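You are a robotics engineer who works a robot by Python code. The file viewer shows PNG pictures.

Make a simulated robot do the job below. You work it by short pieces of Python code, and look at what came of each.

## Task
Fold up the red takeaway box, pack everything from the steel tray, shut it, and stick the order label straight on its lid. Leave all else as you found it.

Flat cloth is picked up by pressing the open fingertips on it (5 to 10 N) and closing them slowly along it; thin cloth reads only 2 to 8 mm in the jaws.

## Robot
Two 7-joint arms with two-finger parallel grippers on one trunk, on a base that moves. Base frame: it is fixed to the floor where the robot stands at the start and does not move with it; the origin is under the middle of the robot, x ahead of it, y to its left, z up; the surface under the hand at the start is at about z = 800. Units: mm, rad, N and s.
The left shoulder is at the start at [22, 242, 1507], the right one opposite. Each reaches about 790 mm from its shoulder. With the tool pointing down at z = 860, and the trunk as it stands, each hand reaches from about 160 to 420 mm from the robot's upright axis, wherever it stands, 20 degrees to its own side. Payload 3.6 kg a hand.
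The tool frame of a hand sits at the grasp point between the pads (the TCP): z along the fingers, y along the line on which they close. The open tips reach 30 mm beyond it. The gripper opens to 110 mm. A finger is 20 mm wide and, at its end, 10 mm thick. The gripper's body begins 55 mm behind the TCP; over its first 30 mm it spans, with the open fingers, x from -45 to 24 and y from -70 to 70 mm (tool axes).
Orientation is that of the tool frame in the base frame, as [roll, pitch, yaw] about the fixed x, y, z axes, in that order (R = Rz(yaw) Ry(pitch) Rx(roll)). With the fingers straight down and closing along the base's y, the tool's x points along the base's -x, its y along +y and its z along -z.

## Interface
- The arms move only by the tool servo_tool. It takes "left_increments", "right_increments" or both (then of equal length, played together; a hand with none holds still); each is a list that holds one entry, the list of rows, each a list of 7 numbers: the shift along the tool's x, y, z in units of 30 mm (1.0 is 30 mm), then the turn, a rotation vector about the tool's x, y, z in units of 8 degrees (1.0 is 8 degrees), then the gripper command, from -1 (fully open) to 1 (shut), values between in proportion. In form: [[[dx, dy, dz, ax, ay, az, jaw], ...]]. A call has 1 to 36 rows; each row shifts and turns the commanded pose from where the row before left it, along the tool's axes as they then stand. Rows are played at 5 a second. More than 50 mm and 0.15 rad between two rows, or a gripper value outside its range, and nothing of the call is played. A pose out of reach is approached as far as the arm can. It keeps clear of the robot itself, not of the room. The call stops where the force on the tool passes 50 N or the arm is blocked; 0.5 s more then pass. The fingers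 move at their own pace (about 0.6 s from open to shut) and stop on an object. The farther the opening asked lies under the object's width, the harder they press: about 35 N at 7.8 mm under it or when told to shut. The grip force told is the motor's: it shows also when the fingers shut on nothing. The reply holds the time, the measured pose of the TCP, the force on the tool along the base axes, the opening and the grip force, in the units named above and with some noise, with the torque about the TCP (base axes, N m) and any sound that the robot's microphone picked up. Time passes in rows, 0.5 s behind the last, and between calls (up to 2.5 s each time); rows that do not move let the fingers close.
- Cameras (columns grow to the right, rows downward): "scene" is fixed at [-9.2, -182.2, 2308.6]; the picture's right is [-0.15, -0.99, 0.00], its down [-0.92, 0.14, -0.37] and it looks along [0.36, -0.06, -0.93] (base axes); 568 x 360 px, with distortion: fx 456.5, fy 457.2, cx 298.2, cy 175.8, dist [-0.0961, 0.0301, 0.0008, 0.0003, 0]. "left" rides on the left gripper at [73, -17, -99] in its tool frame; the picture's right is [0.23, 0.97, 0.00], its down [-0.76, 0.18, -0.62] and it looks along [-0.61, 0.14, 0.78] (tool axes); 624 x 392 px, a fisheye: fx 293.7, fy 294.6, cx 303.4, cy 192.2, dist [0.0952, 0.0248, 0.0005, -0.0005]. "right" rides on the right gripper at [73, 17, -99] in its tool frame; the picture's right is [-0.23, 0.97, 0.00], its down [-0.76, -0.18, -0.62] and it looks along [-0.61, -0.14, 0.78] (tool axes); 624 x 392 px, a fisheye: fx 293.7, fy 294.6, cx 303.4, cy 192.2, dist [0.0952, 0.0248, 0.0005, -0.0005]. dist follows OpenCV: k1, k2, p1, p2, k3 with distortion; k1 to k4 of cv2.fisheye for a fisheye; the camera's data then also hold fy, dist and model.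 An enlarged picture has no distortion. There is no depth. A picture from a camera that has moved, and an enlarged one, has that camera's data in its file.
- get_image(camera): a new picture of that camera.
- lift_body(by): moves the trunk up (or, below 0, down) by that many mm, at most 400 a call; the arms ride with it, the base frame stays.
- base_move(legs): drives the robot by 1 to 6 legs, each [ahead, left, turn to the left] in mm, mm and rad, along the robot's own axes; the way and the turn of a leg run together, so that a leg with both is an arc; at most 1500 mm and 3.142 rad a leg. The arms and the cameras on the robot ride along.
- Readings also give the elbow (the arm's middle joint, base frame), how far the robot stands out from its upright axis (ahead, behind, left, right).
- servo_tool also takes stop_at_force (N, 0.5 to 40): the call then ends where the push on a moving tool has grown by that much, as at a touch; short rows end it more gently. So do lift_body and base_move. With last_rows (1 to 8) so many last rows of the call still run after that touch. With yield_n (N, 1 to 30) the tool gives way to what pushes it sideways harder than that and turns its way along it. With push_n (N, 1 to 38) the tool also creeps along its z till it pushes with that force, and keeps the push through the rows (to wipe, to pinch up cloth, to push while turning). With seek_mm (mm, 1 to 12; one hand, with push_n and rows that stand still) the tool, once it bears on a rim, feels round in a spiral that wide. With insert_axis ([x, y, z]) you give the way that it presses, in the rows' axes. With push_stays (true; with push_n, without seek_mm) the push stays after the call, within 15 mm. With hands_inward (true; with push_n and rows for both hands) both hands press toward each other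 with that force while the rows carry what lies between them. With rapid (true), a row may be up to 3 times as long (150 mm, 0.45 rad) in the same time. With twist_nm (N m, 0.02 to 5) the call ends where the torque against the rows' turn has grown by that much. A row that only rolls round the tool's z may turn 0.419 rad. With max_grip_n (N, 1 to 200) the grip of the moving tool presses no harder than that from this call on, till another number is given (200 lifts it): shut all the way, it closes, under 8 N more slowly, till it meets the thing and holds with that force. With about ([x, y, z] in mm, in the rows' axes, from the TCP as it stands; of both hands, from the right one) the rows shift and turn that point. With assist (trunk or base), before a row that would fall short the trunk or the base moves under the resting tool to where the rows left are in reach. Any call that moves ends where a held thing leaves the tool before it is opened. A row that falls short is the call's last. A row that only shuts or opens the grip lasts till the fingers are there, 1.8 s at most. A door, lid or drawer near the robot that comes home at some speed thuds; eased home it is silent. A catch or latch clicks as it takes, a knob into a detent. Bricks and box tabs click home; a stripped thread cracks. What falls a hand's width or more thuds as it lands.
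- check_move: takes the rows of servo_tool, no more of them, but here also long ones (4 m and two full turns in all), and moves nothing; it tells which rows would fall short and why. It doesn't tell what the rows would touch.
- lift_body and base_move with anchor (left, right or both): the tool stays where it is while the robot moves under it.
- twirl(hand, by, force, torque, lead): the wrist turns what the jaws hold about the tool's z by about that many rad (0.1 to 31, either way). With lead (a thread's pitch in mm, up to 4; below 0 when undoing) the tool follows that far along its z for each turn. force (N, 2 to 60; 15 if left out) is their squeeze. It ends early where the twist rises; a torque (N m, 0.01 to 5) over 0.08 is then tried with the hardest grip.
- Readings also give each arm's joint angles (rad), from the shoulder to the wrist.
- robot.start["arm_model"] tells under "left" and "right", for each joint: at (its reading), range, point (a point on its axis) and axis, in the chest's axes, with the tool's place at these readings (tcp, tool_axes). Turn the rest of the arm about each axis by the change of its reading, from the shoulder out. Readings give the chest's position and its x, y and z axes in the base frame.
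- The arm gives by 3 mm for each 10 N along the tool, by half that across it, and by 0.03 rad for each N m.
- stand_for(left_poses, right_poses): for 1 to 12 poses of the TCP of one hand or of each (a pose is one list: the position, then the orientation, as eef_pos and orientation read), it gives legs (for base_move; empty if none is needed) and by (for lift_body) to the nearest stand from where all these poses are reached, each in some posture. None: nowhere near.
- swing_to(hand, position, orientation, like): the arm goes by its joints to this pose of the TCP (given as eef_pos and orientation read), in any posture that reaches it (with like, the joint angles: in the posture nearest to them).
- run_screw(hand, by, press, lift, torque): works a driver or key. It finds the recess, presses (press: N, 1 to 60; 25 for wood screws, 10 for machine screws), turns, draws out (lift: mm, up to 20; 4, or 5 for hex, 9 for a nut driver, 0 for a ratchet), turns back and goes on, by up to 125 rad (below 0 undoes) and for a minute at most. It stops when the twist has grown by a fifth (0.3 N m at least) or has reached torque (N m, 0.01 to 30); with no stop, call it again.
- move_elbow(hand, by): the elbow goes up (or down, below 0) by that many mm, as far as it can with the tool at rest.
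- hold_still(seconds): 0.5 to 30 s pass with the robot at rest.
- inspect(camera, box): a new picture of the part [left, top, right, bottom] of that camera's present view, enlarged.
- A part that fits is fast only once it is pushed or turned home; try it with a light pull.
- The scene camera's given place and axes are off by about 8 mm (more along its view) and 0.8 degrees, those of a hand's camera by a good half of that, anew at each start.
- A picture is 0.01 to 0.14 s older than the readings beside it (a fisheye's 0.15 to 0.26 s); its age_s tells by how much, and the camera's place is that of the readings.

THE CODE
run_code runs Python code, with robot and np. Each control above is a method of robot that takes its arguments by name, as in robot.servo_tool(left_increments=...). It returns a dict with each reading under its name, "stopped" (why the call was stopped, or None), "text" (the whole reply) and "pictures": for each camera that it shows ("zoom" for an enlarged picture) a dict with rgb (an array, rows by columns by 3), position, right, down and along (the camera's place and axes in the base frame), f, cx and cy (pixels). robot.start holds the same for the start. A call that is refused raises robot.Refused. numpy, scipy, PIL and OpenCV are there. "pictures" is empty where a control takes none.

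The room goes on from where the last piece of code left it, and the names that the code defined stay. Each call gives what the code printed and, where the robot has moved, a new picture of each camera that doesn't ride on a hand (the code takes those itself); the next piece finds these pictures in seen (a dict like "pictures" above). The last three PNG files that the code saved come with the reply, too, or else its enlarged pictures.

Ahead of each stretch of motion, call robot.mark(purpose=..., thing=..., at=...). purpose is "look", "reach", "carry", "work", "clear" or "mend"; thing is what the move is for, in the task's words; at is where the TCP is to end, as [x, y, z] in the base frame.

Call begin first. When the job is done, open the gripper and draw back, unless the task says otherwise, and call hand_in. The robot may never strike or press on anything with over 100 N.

Request:
begin()

```text
The code runs in /workdir/runs/start0.
time: 0.0
left_eef_pos: [407.6, 58.2, 1011.2]
left_orientation: [3.14, 0.0, 3.141]
left_ft_force: [0.8, -0.8, 0.2]
left_wrist_torque: [0.05, 0.0, 0.03]
left_grip_width: 109.9
left_finger_force: 0.1
left_joint angles: [0.353, -0.12, -0.473, 1.225, 0.684, -1.936, 1.114]
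left_elbow: [150.5, 189.9, 1223.4]
right_eef_pos: [354.2, -316.5, 1043.8]
right_orientation: [-3.141, 0.0, -3.141]
right_ft_force: [-0.1, 0.1, -0.9]
right_wrist_torque: [0.01, 0.05, 0.02]
right_grip_width: 109.9
right_finger_force: 0.1
right_joint angles: [0.11, -0.089, 0.323, 1.719, 2.218, 2.244, 1.997]
right_elbow: [84.1, -219.5, 1198.0]
trunk travel left (down, up): [-620.0, 143.0]
robot x, y, heading: [2.4, 2.8, 0.004]
stands out: [465.0, 270.0, 301.0, 386.0]
chest position: [1.7, -1.0, 1505.8]
chest axes: [[1.0, 0.0, -0.0054], [0.0, 1.0, 0.0001], [0.0054, -0.0001, 1.0]]
at 0 s; pictures: scene
```

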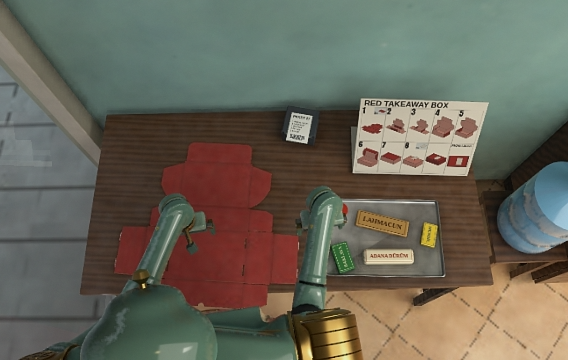

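```python
import numpy as np, cv2, json
from PIL import Image
print({k:(v if k!='pictures' else None) for k,v in robot.start.items() if k not in('text',)})
def save(p,name):
    Image.fromarray(p['rgb']).save(name)
r=robot.inspect(camera='scene',box=[345,90,495,185]); p=r['pictures']['zoom']; print(p['rgb'].shape,{k:v for k,v in p.items() if k!='rgb'}); save(p,'card.png')
r=robot.inspect(camera='scene',box=[100,130,310,320]); save(r['pictures']['zoom'],'box.png')
r=robot.inspect(camera='scene',box=[310,185,460,290]); save(r['pictures']['zoom'],'tray.png')
```

```text
{'stopped': None, 'time': 0.0, 'left_eef_pos': [407.6, 58.2, 1011.2], 'left_orientation': [3.14, 0.0, 3.141], 'left_ft_force': [0.8, -0.8, 0.2], 'left_wrist_torque': [0.05, 0.0, 0.03], 'left_grip_width': 109.9, 'left_finger_force': 0.1, 'left_joint angles': [0.353, -0.12, -0.473, 1.225, 0.684, -1.936, 1.114], 'left_elbow': [150.5, 189.9, 1223.4], 'right_eef_pos': [354.2, -316.5, 1043.8], 'right_orientation': [-3.141, 0.0, -3.141], 'right_ft_force': [-0.1, 0.1, -0.9], 'right_wrist_torque': [0.01, 0.05, 0.02], 'right_grip_width': 109.9, 'right_finger_force': 0.1, 'right_joint angles': [0.11, -0.089, 0.323, 1.719, 2.218, 2.244, 1.997], 'right_elbow': [84.1, -219.5, 1198.0], 'trunk travel left (down, up)': [-620.0, 143.0], 'robot x, y, heading': [2.4, 2.8, 0.004], 'stands out': [465.0, 270.0, 301.0, 386.0], 'chest position': [1.7, -1.0, 1505.8], 'chest axes': [[1.0, 0.0, -0.0054], [0.0, 1.0, 0.0001], [0.0054, -0.0001, 1.0]], 'pictures': None, 'arm_model': {'left': {'at': [0.35291, -0.12025, -0.47281, 1.22522, 0.68347, -1.93627, 1.11352], 'range': [[-1.15192, 2.96706], [-0.40143, 2.56563], [-2.56563, 2.56563], [0.03491, 2.51327], [-2.86234, 2.86234], [-2.86234, 2.86234], [-3.00197, 3.00197]], 'point': [[19.5, 173.8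, 0.2], [19.5, 241.8, 0.2], [51.7, 230.6, -87.0], [150.5, 191.2, -279.9], [233.3, 149.4, -307.0], [406.6, 58.2, -302.6], [406.9, 58.2, -357.6]], 'axis': [[0.0, -1.0, 0.0001], [0.9383, 0.0, 0.3458], [-0.3433, 0.12, 0.9315], [-0.4642, -0.8839, -0.0572], [-0.8845, 0.466, -0.0224], [-0.7795, -0.3824, 0.4961], [-0.0053, 0.0, 1.0]], 'slides': [False, False, False, False, False, False, False], 'tcp': [407.6, 58.2, -492.6], 'tool_axes': [[-1.0, -0.0002, -0.0053], [-0.0002, 1.0, 0.0], [0.0053, 0.0, -1.0]]}, 'right': {'at': [0.10943, -0.08884, 0.32271, 1.7195, 2.21796, 2.2438, 1.99718], 'range': [[-1.15192, 2.96706], [-0.40143, 2.56563], [-2.56563, 2.56563], [0.03491, 2.51327], [-2.86234, 2.86234], [-2.86234, 2.86234], [-3.00197, 3.00197]], 'point': [[19.5, -173.6, 0.3], [19.5, -241.6, 0.3], [29.8, -233.3, -92.4], [81.2, -223.1, -306.4], [173.1, -252.0, -314.2], [353.1, -315.7, -270.7], [353.4, -315.7, -325.7]], 'axis': [[0.0, -1.0, 0.0001], [-0.994, 0.0, -0.1096], [0.1091, 0.0886, -0.9901], [-0.306, -0.9447, -0.1183], [0.9191, -0.3255, 0.2219], [0.7909, 0.3586, -0.4959], [0.0052, 0.0004, -1.0]], 'slides': [False, False, False, False, False, False, False], 'tcp': [354.1, -315.6, -460.7], 'tool_axes': [[-1.0, -0.0002, -0.0052], [-0.0002, 1.0, 0.0004], [0.0052, 0.0004, -1.0]]}}}
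(357, 568, 3) {'position': array([  -9.2, -182.2, 2308.6]), 'right': array([-0.1541, -0.9881,  0.    ]), 'down': array([-0.9186,  0.1432, -0.3684]), 'along': array([ 0.364 , -0.0567, -0.9297]), 'f': 1683.4, 'cx': -173.0, 'cy': 323.0, 'age_s': 0.082}
at 0 s; pictures: card.png, box.png, tray.png
```

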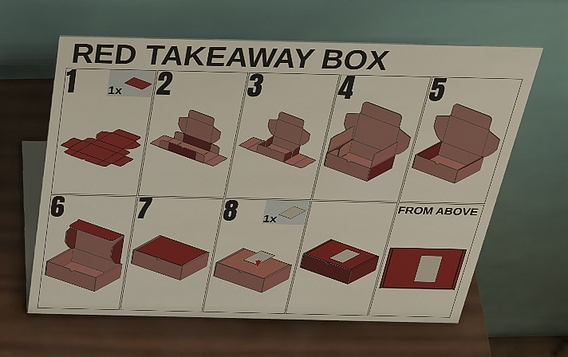

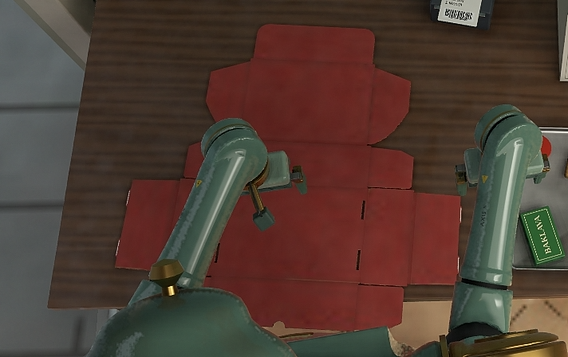

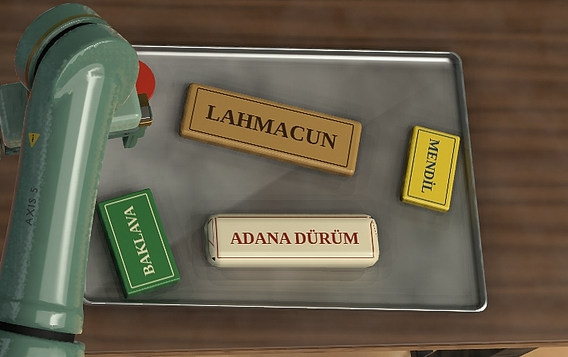

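```python
def zoom(cam,box,name,scale=2):
    r=robot.inspect(camera=cam,box=box); p=r['pictures']['zoom']
    im=Image.fromarray(p['rgb']); 
    if scale!=1: im=im.resize((int(im.width*scale),int(im.height*scale)),Image.LANCZOS)
    im.save(name); return p
zoom('scene',[355,102,435,145],'c1.png',2.4)
zoom('scene',[410,102,490,145],'c2.png',2.4)
zoom('scene',[352,138,432,178],'c3.png',2.4)
```

```text
at 0 s; pictures: c1.png, c2.png, c3.png
```

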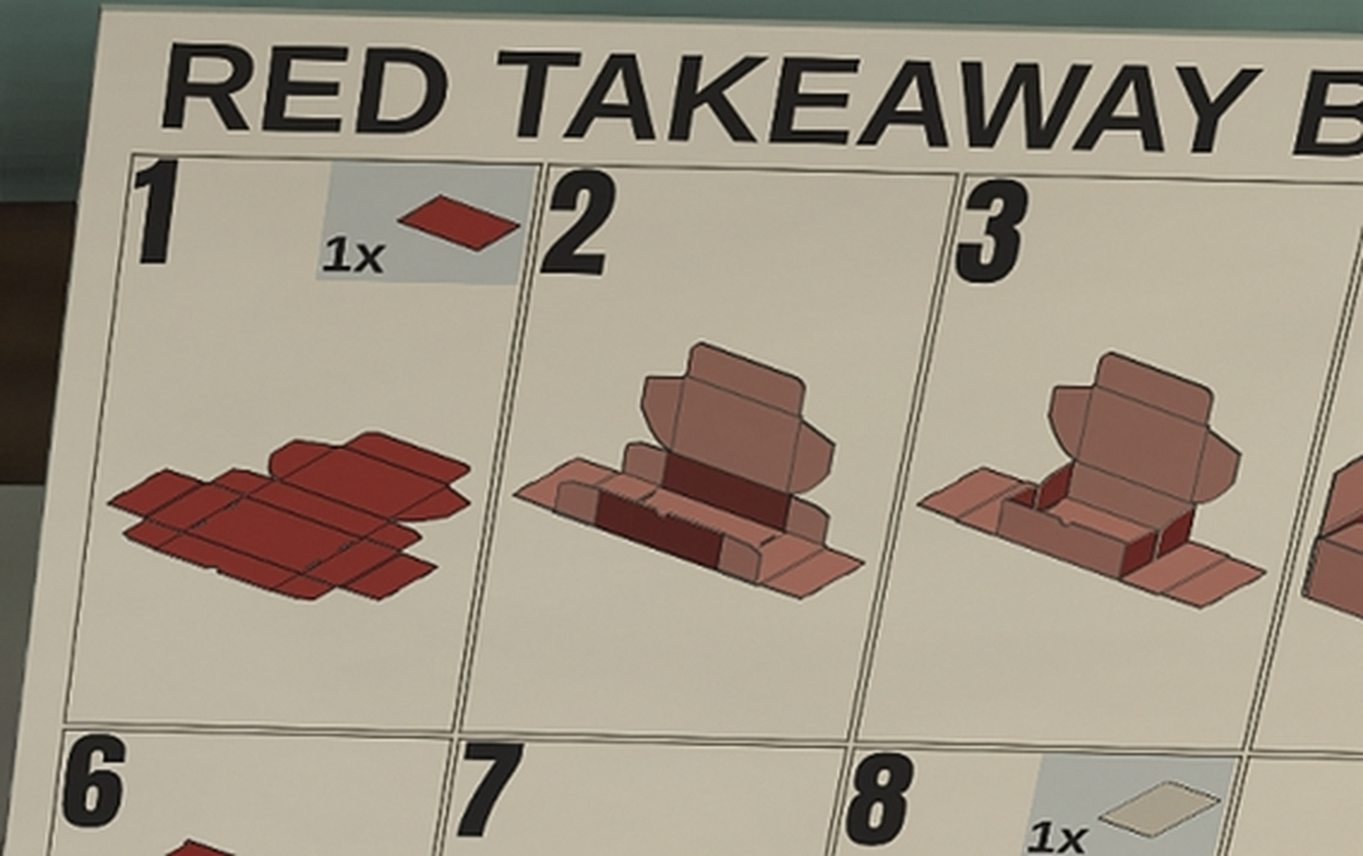

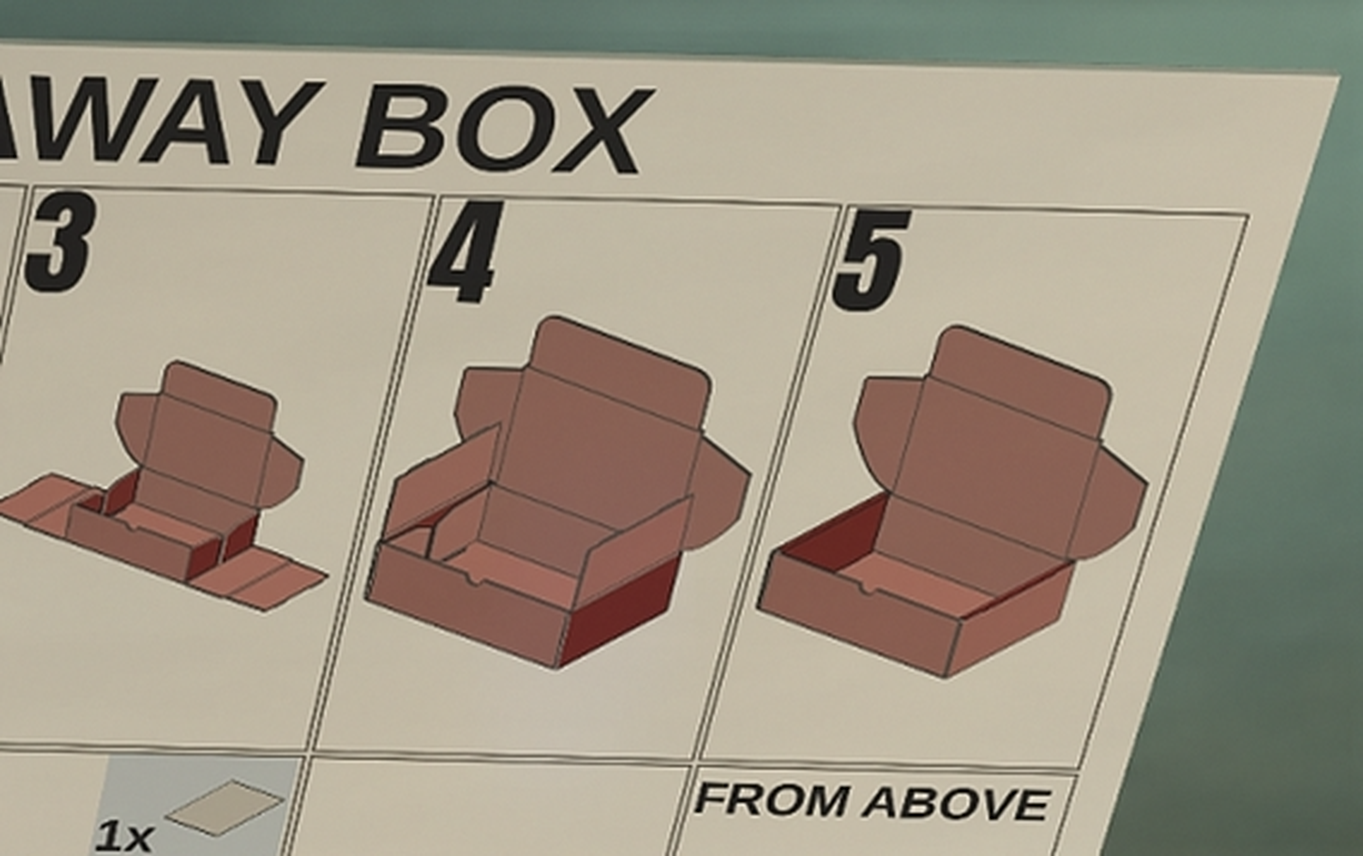

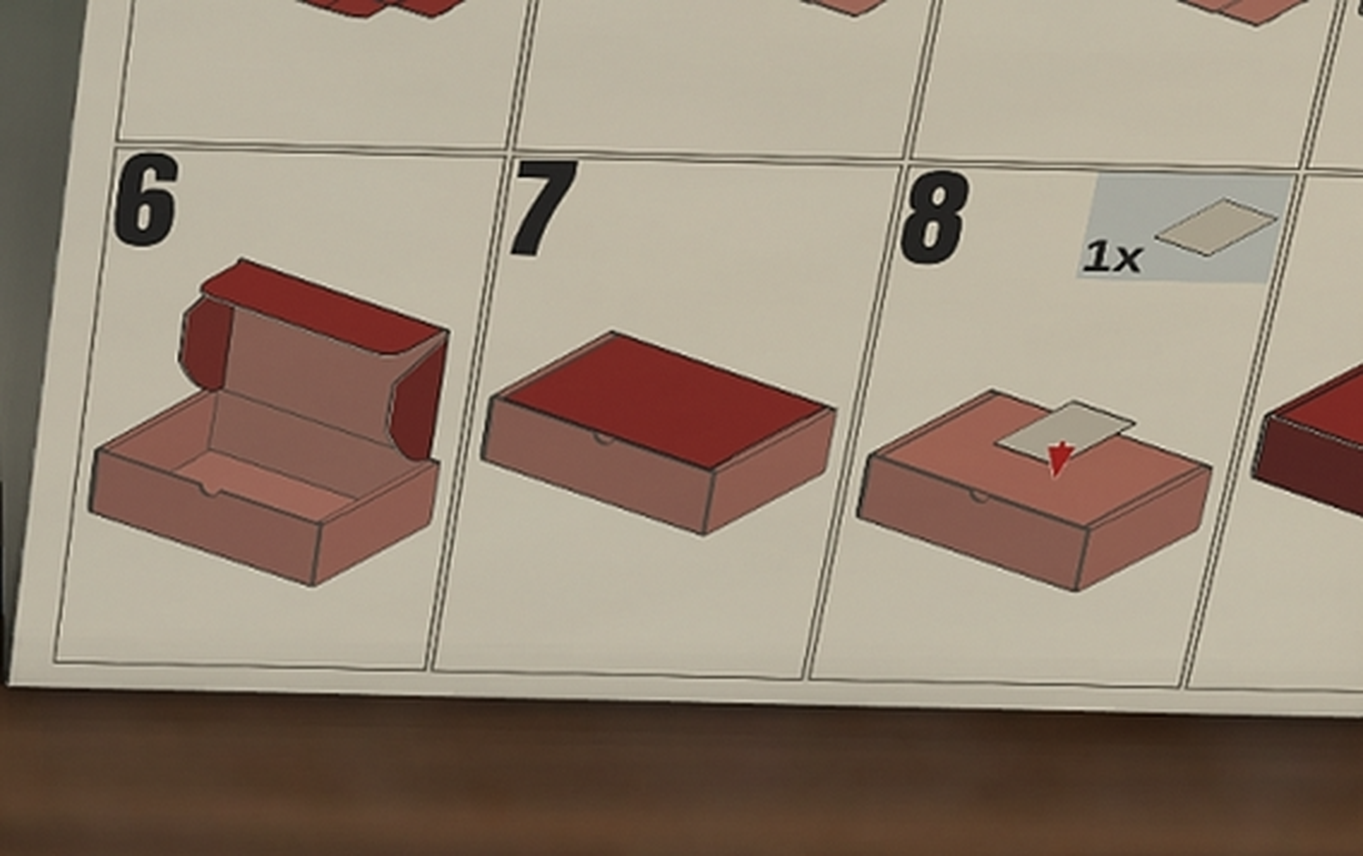

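```python
zoom('scene',[400,138,480,178],'c4.png',2.4)
zoom('scene',[265,98,335,150],'lab.png',2)
a=robot.get_image(camera='left')['pictures']['left']; b=robot.get_image(camera='right')['pictures']['right']
print({k:v for k,v in a.items() if k!='rgb'})
Image.fromarray(np.vstack([a['rgb'],b['rgb']])).resize((1248,1568),Image.LANCZOS).save('hands.png')
```

```text
{'position': array([ 334.4,   41.4, 1109.2]), 'right': array([-0.2288,  0.9735,  0.    ]), 'down': array([0.7614, 0.1789, 0.6231]), 'along': array([ 0.6066,  0.1426, -0.7822]), 'f': 293.7, 'cx': 303.4, 'cy': 192.2, 'fy': 294.6, 'dist': array([ 0.0952,  0.0248,  0.0005, -0.0005]), 'model': 'fisheye', 'age_s': 0.204}
at 0 s; pictures: c4.png, lab.png, hands.png
```

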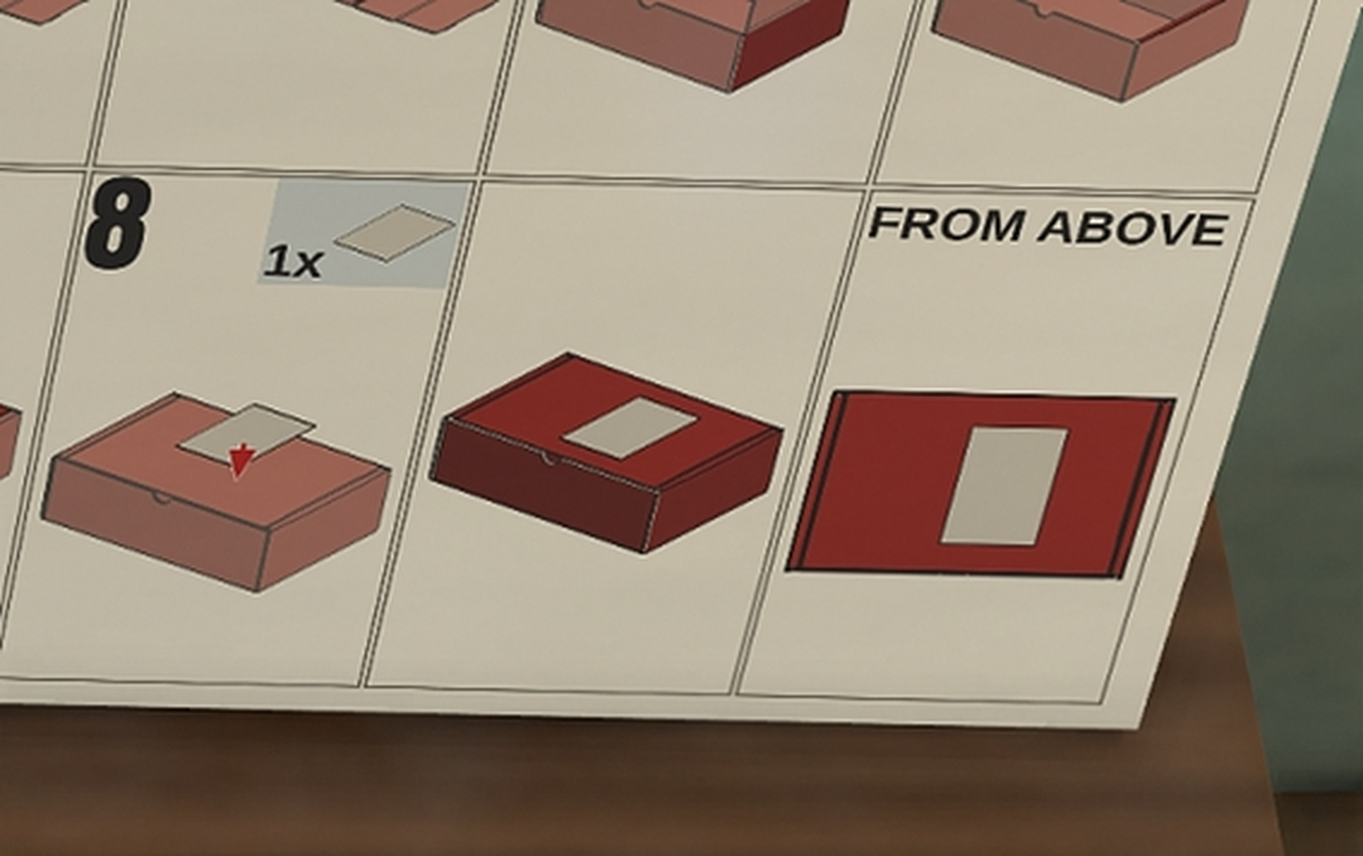

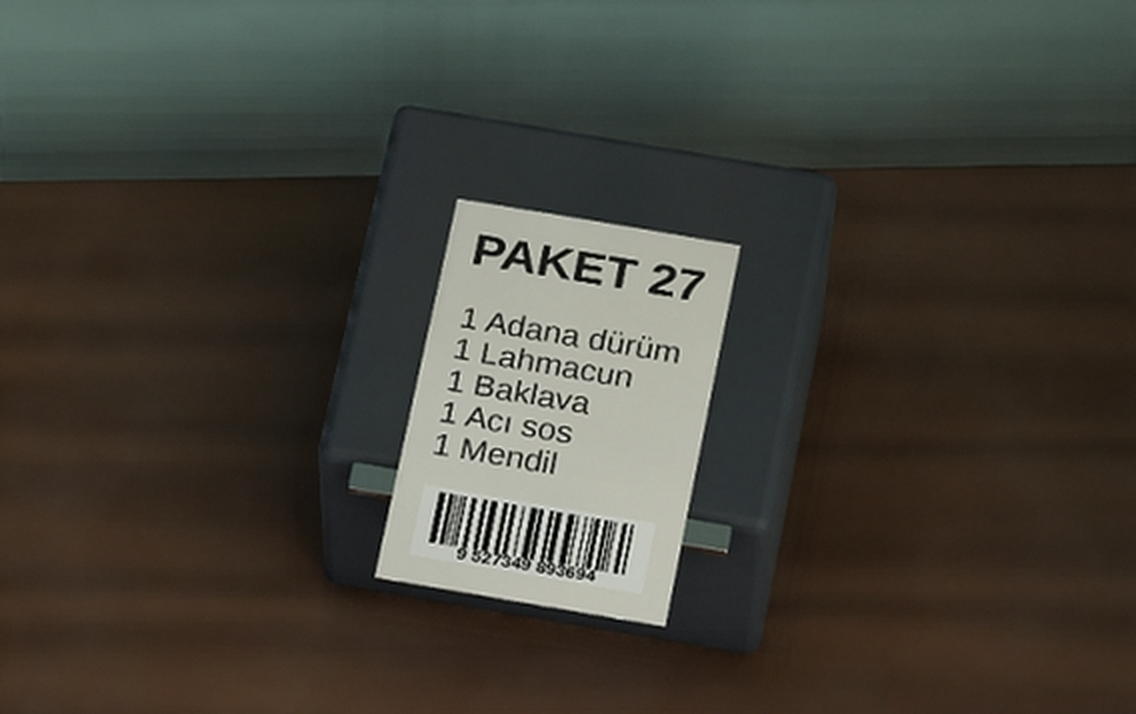

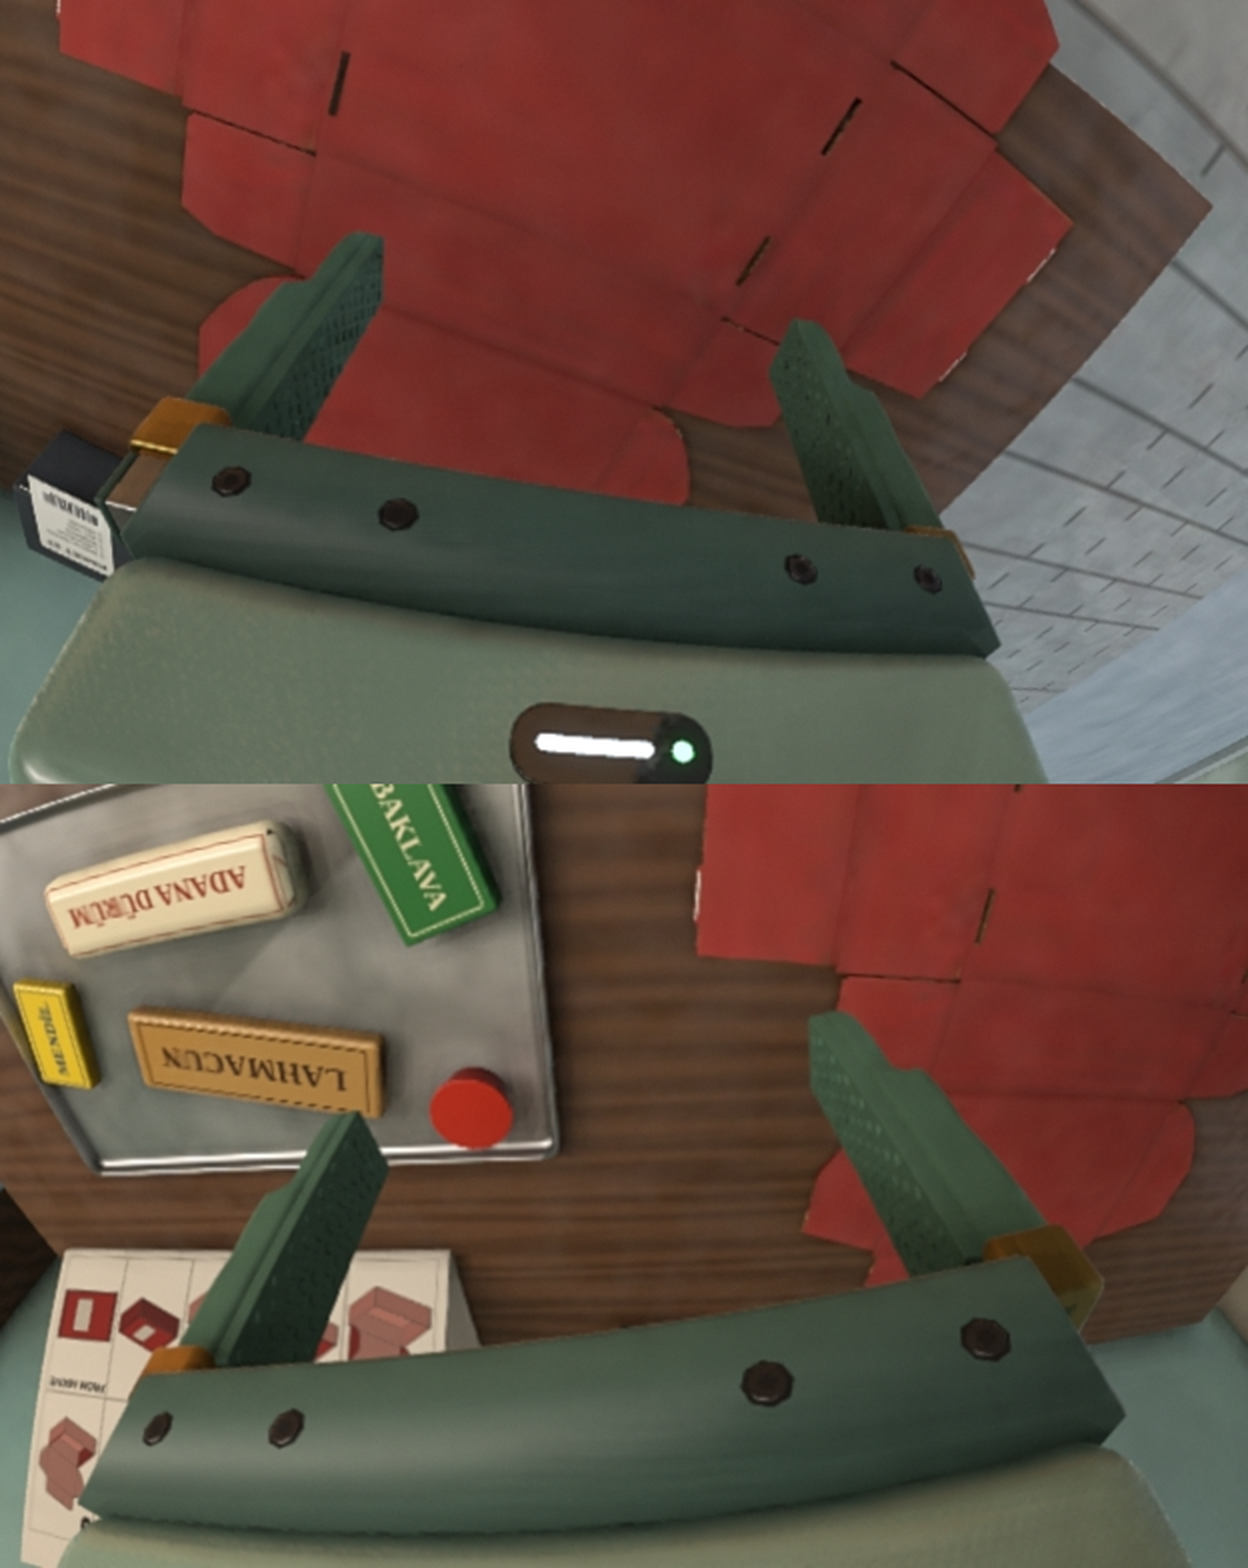

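```python
from PIL import ImageDraw
from scipy.spatial.transform import Rotation as Rot
def proj(p,P):
    P=np.asarray(P,float); d=P-p['position']
    x=d@p['right']; y=d@p['down']; z=d@p['along']
    fy=p.get('fy',p['f'])
    if p.get('model')=='fisheye':
        r=np.hypot(x,y); th=np.arctan2(r,z); k=p['dist']
        td=th*(1+k[0]*th**2+k[1]*th**4+k[2]*th**6+k[3]*th**8)
        s=td/np.maximum(r,1e-9); u=x*s; v=y*s
    else:
        z=np.where(z<1,1e-3,z)
        u=x/z; v=y/z
        if 'dist' in p:
            k1,k2,p1,p2,k3=p['dist']; r2=u*u+v*v; rad=1+k1*r2+k2*r2**2+k3*r2**3
            u,v=u*rad+2*p1*u*v+p2*(r2+2*u*u), v*rad+p1*(r2+2*v*v)+2*p2*u*v
    return np.stack([u*p['f']+p['cx'],v*fy+p['cy']],-1)
def ray(p,uv):
    K=np.array([[p['f'],0,p['cx']],[0,p.get('fy',p['f']),p['cy']],[0,0,1.]])
    pt=np.array(uv,float).reshape(1,1,2)
    if p.get('model')=='fisheye': n=cv2.fisheye.undistortPoints(pt,K,np.array(p['dist']))[0,0]
    elif 'dist' in p: n=cv2.undistortPoints(pt,K,np.array(p['dist']))[0,0]
    else: n=np.array([(uv[0]-p['cx'])/p['f'],(uv[1]-p['cy'])/p['f']])
    d=n[0]*p['right']+n[1]*p['down']+p['along']; return d/np.linalg.norm(d)
def onz(p,uv,z):
    d=ray(p,uv); return p['position']+d*(z-p['position'][2])/d[2]
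def ortho(ps,xr,yr,z,s=2,grid=50,name=None,gain=1.0):
    if isinstance(ps,dict): ps=[ps]
    xs=np.arange(xr[1],xr[0],-1/s); ys=np.arange(yr[1],yr[0],-1/s)
    X,Y=np.meshgrid(xs,ys,indexing='ij'); P=np.stack([X,Y,np.full_like(X,z)],-1)
    out=np.zeros(X.shape+(3,),np.uint8)
    for p in ps:
        uv=proj(p,P).astype(np.float32); h,w=p['rgb'].shape[:2]
        im=cv2.remap(p['rgb'],uv[...,0],uv[...,1],cv2.INTER_CUBIC)
        m=(uv[...,0]>1)&(uv[...,0]<w-2)&(uv[...,1]>1)&(uv[...,1]<h-2)
        out[m]=im[m]
    out=np.clip(out*gain,0,255).astype(np.uint8)
    im=Image.fromarray(out); dr=ImageDraw.Draw(im,'RGBA')
    if grid:
        for x in range(int(np.ceil(xr[0]/grid))*grid,int(xr[1])+1,grid):
            r=(xr[1]-x)*s; dr.line([0,r,im.width,r],fill=(255,255,255,45)); dr.text((2,r),str(x),fill=(255,255,0,255))
        for y in range(int(np.ceil(yr[0]/grid))*grid,int(yr[1])+1,grid):
            c=(yr[1]-y)*s; dr.line([c,0,c,im.height],fill=(255,255,255,45)); dr.text((c+2,2),str(y),fill=(255,255,0,255))
    if name: im.save(name)
    return im
def tiles(cam,box,nx,ny):
    out=[]; w=(box[2]-box[0])/nx; h=(box[3]-box[1])/ny
    for i in range(nx):
        for j in range(ny):
            b=[int(max(0,box[0]+i*w-5)),int(max(0,box[1]+j*h-5)),int(box[0]+(i+1)*w+5),int(box[1]+(j+1)*h+5)]
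            out.append(robot.inspect(camera=cam,box=b)['pictures']['zoom'])
    return out
S0=tiles('scene',[75,100,500,325],4,3)
L0=tiles('left',[10,5,610,280],3,2)
R0=tiles('right',[10,5,610,280],3,2)
ortho(S0,(80,780),(-750,450),800,s=1.3,name='o1.png',gain=1.4)
ortho(L0,(80,700),(-300,400),800,s=2,name='o2.png',gain=1.3)
ortho(R0,(80,700),(-700,200),800,s=1.6,name='o3.png',gain=1.3)
```

```text
at 0 s; pictures: o1.png, o2.png, o3.png
```

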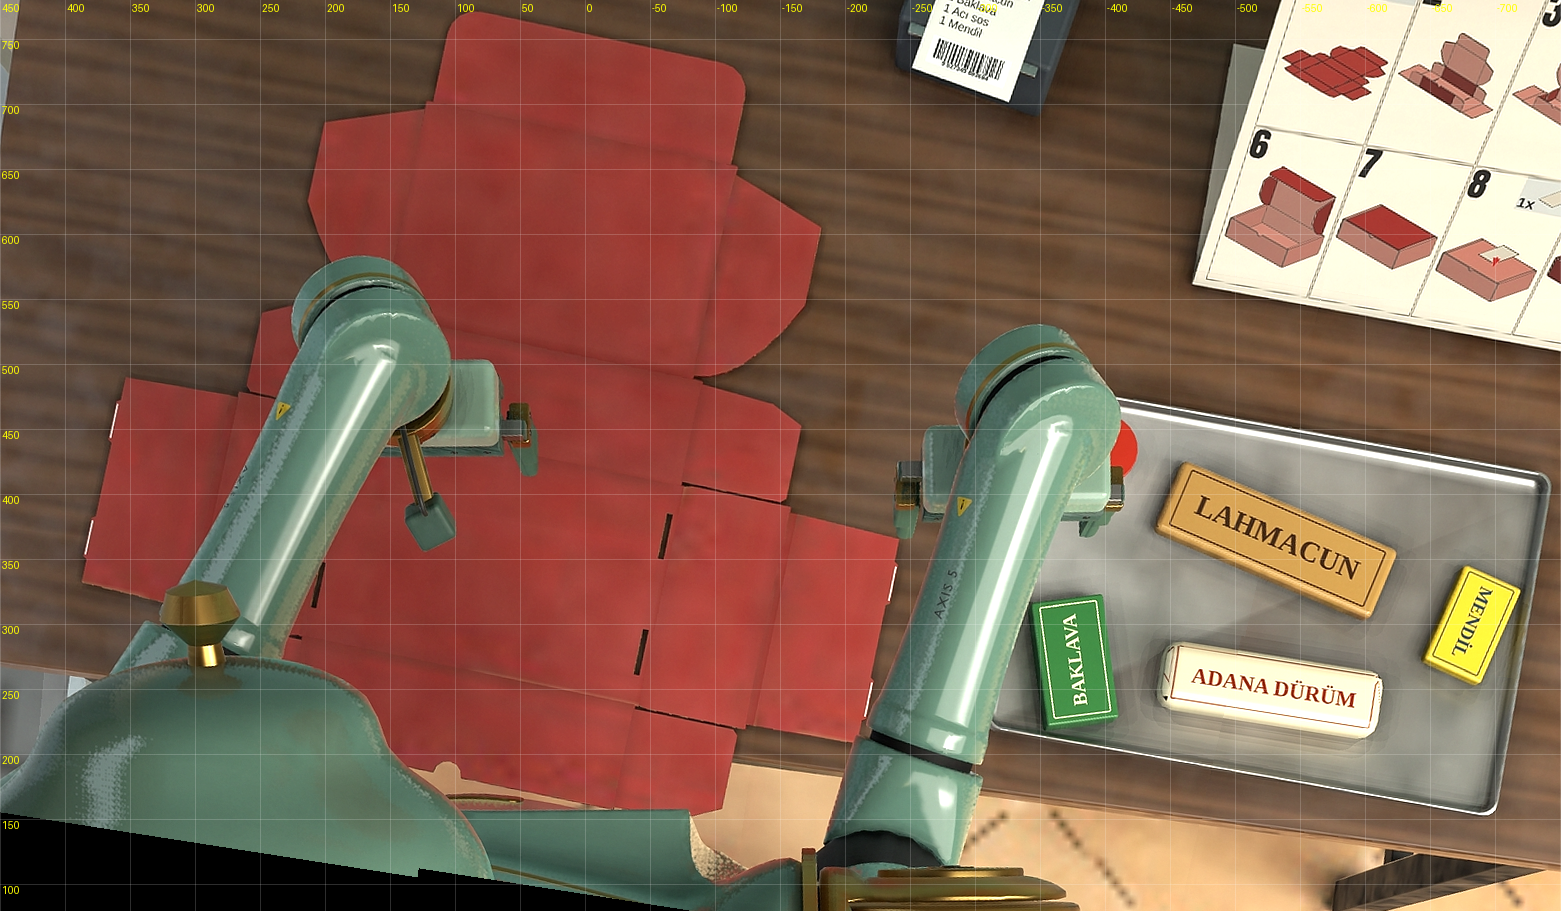

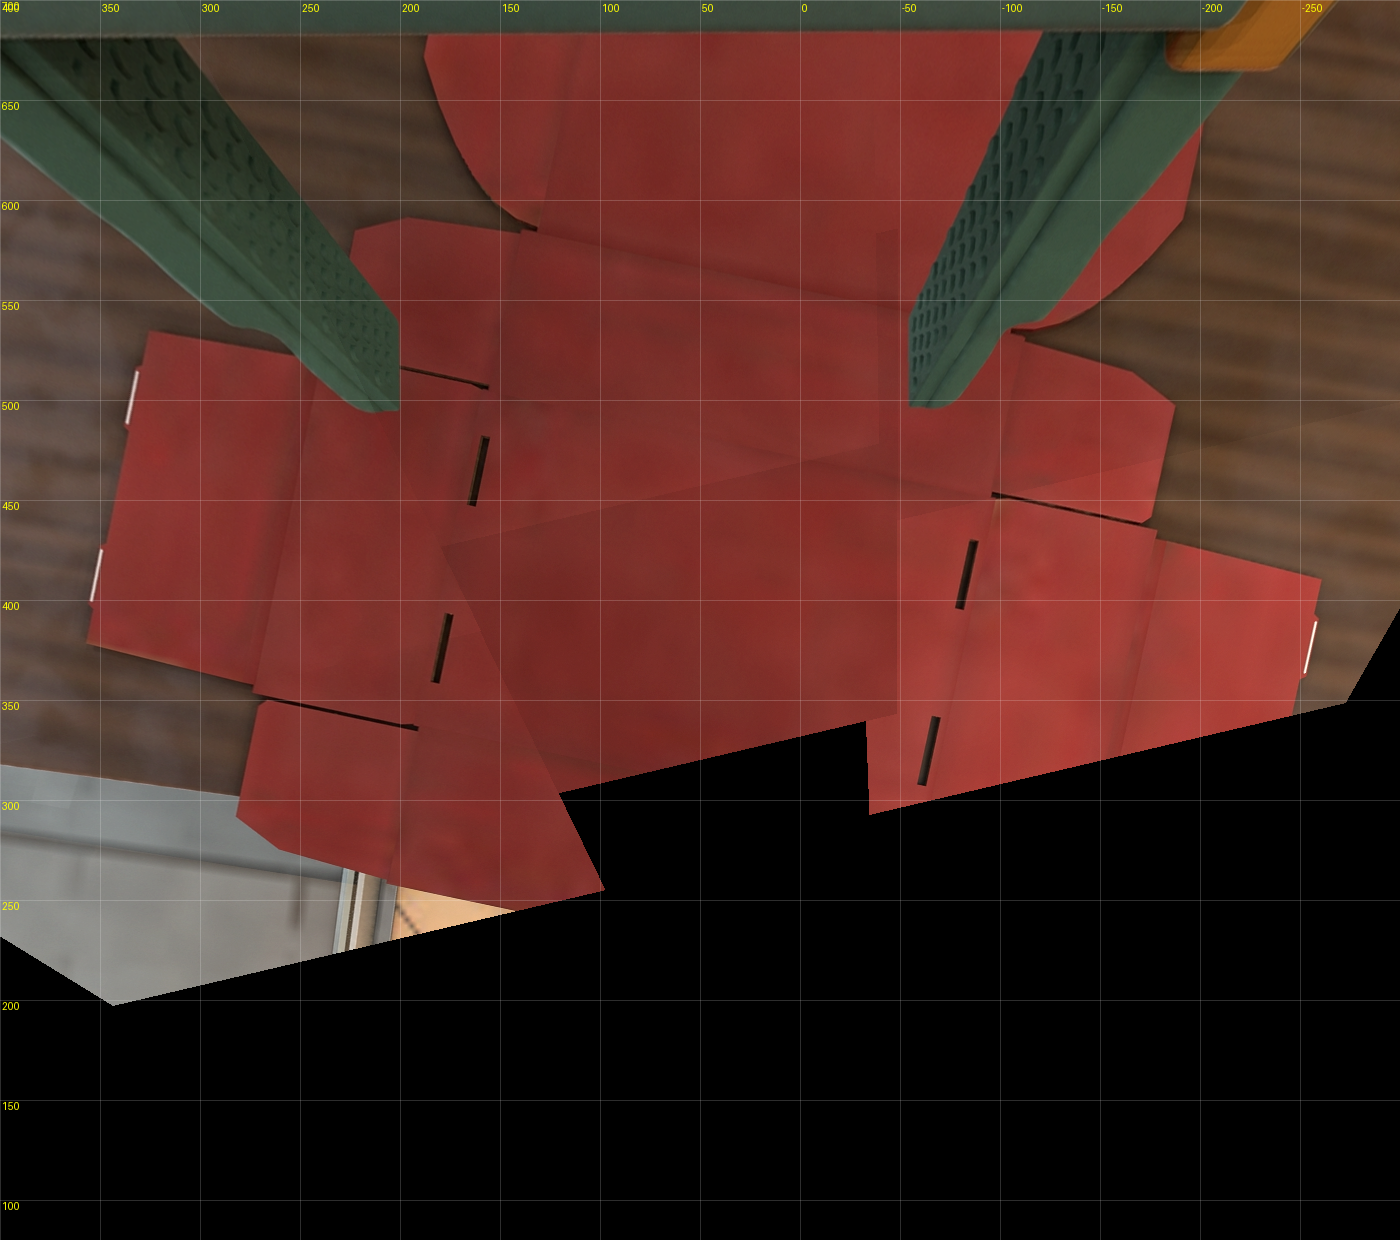

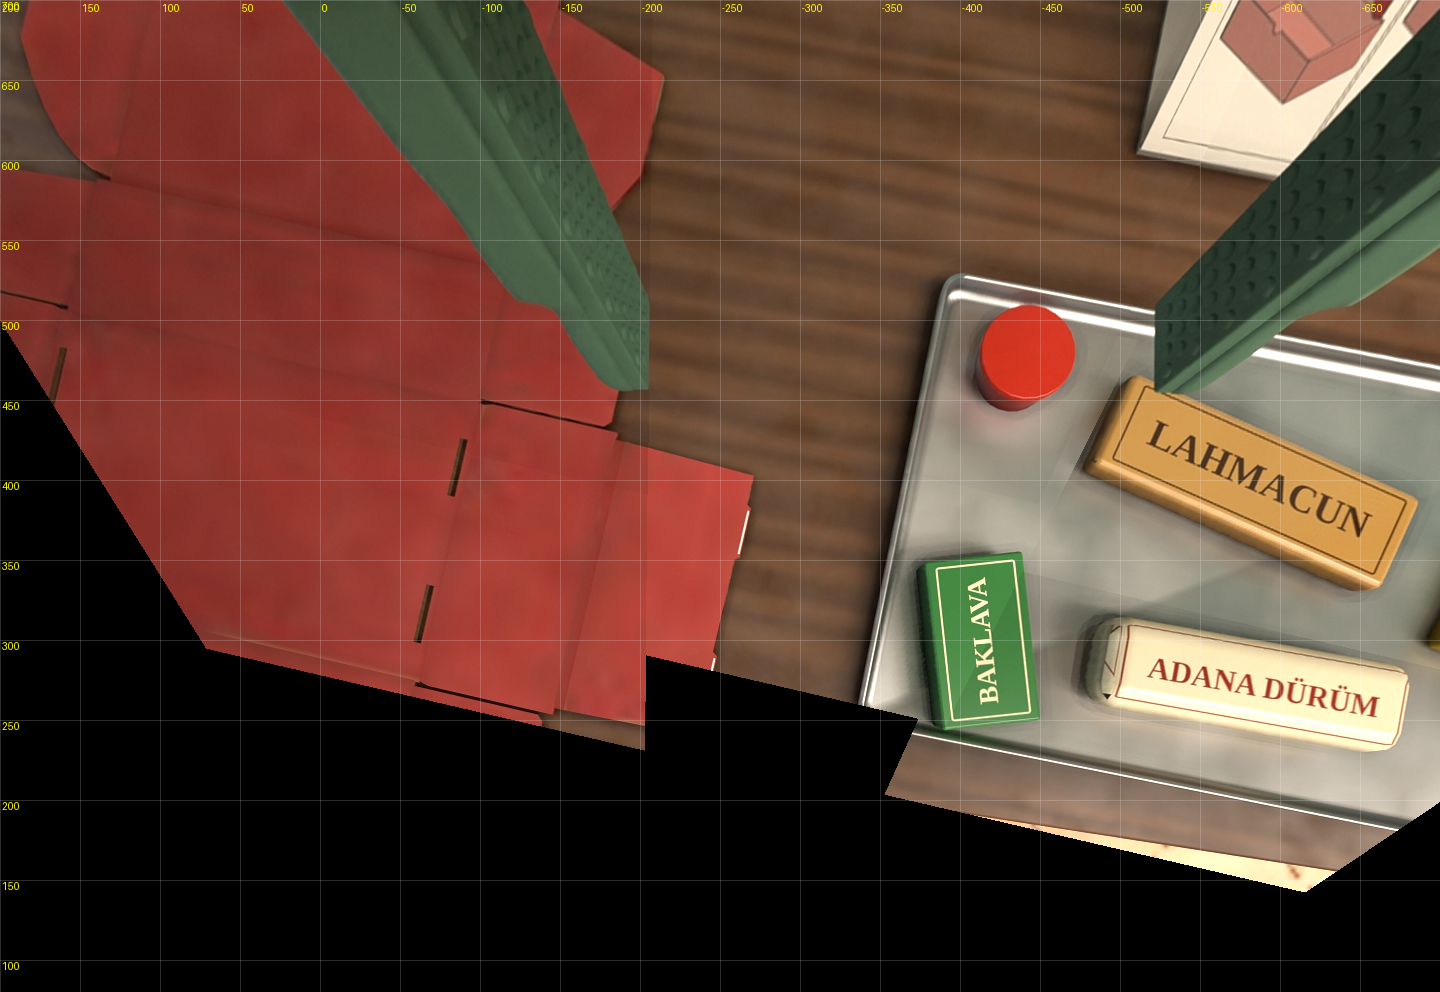

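```python
zoom('left',[420,70,580,220],'z1.png',2)
zoom('right',[330,0,500,120],'z2.png',2)
zoom('left',[10,0,190,200],'z3.png',2)
```

```text
at 0 s; pictures: z1.png, z2.png, z3.png
```

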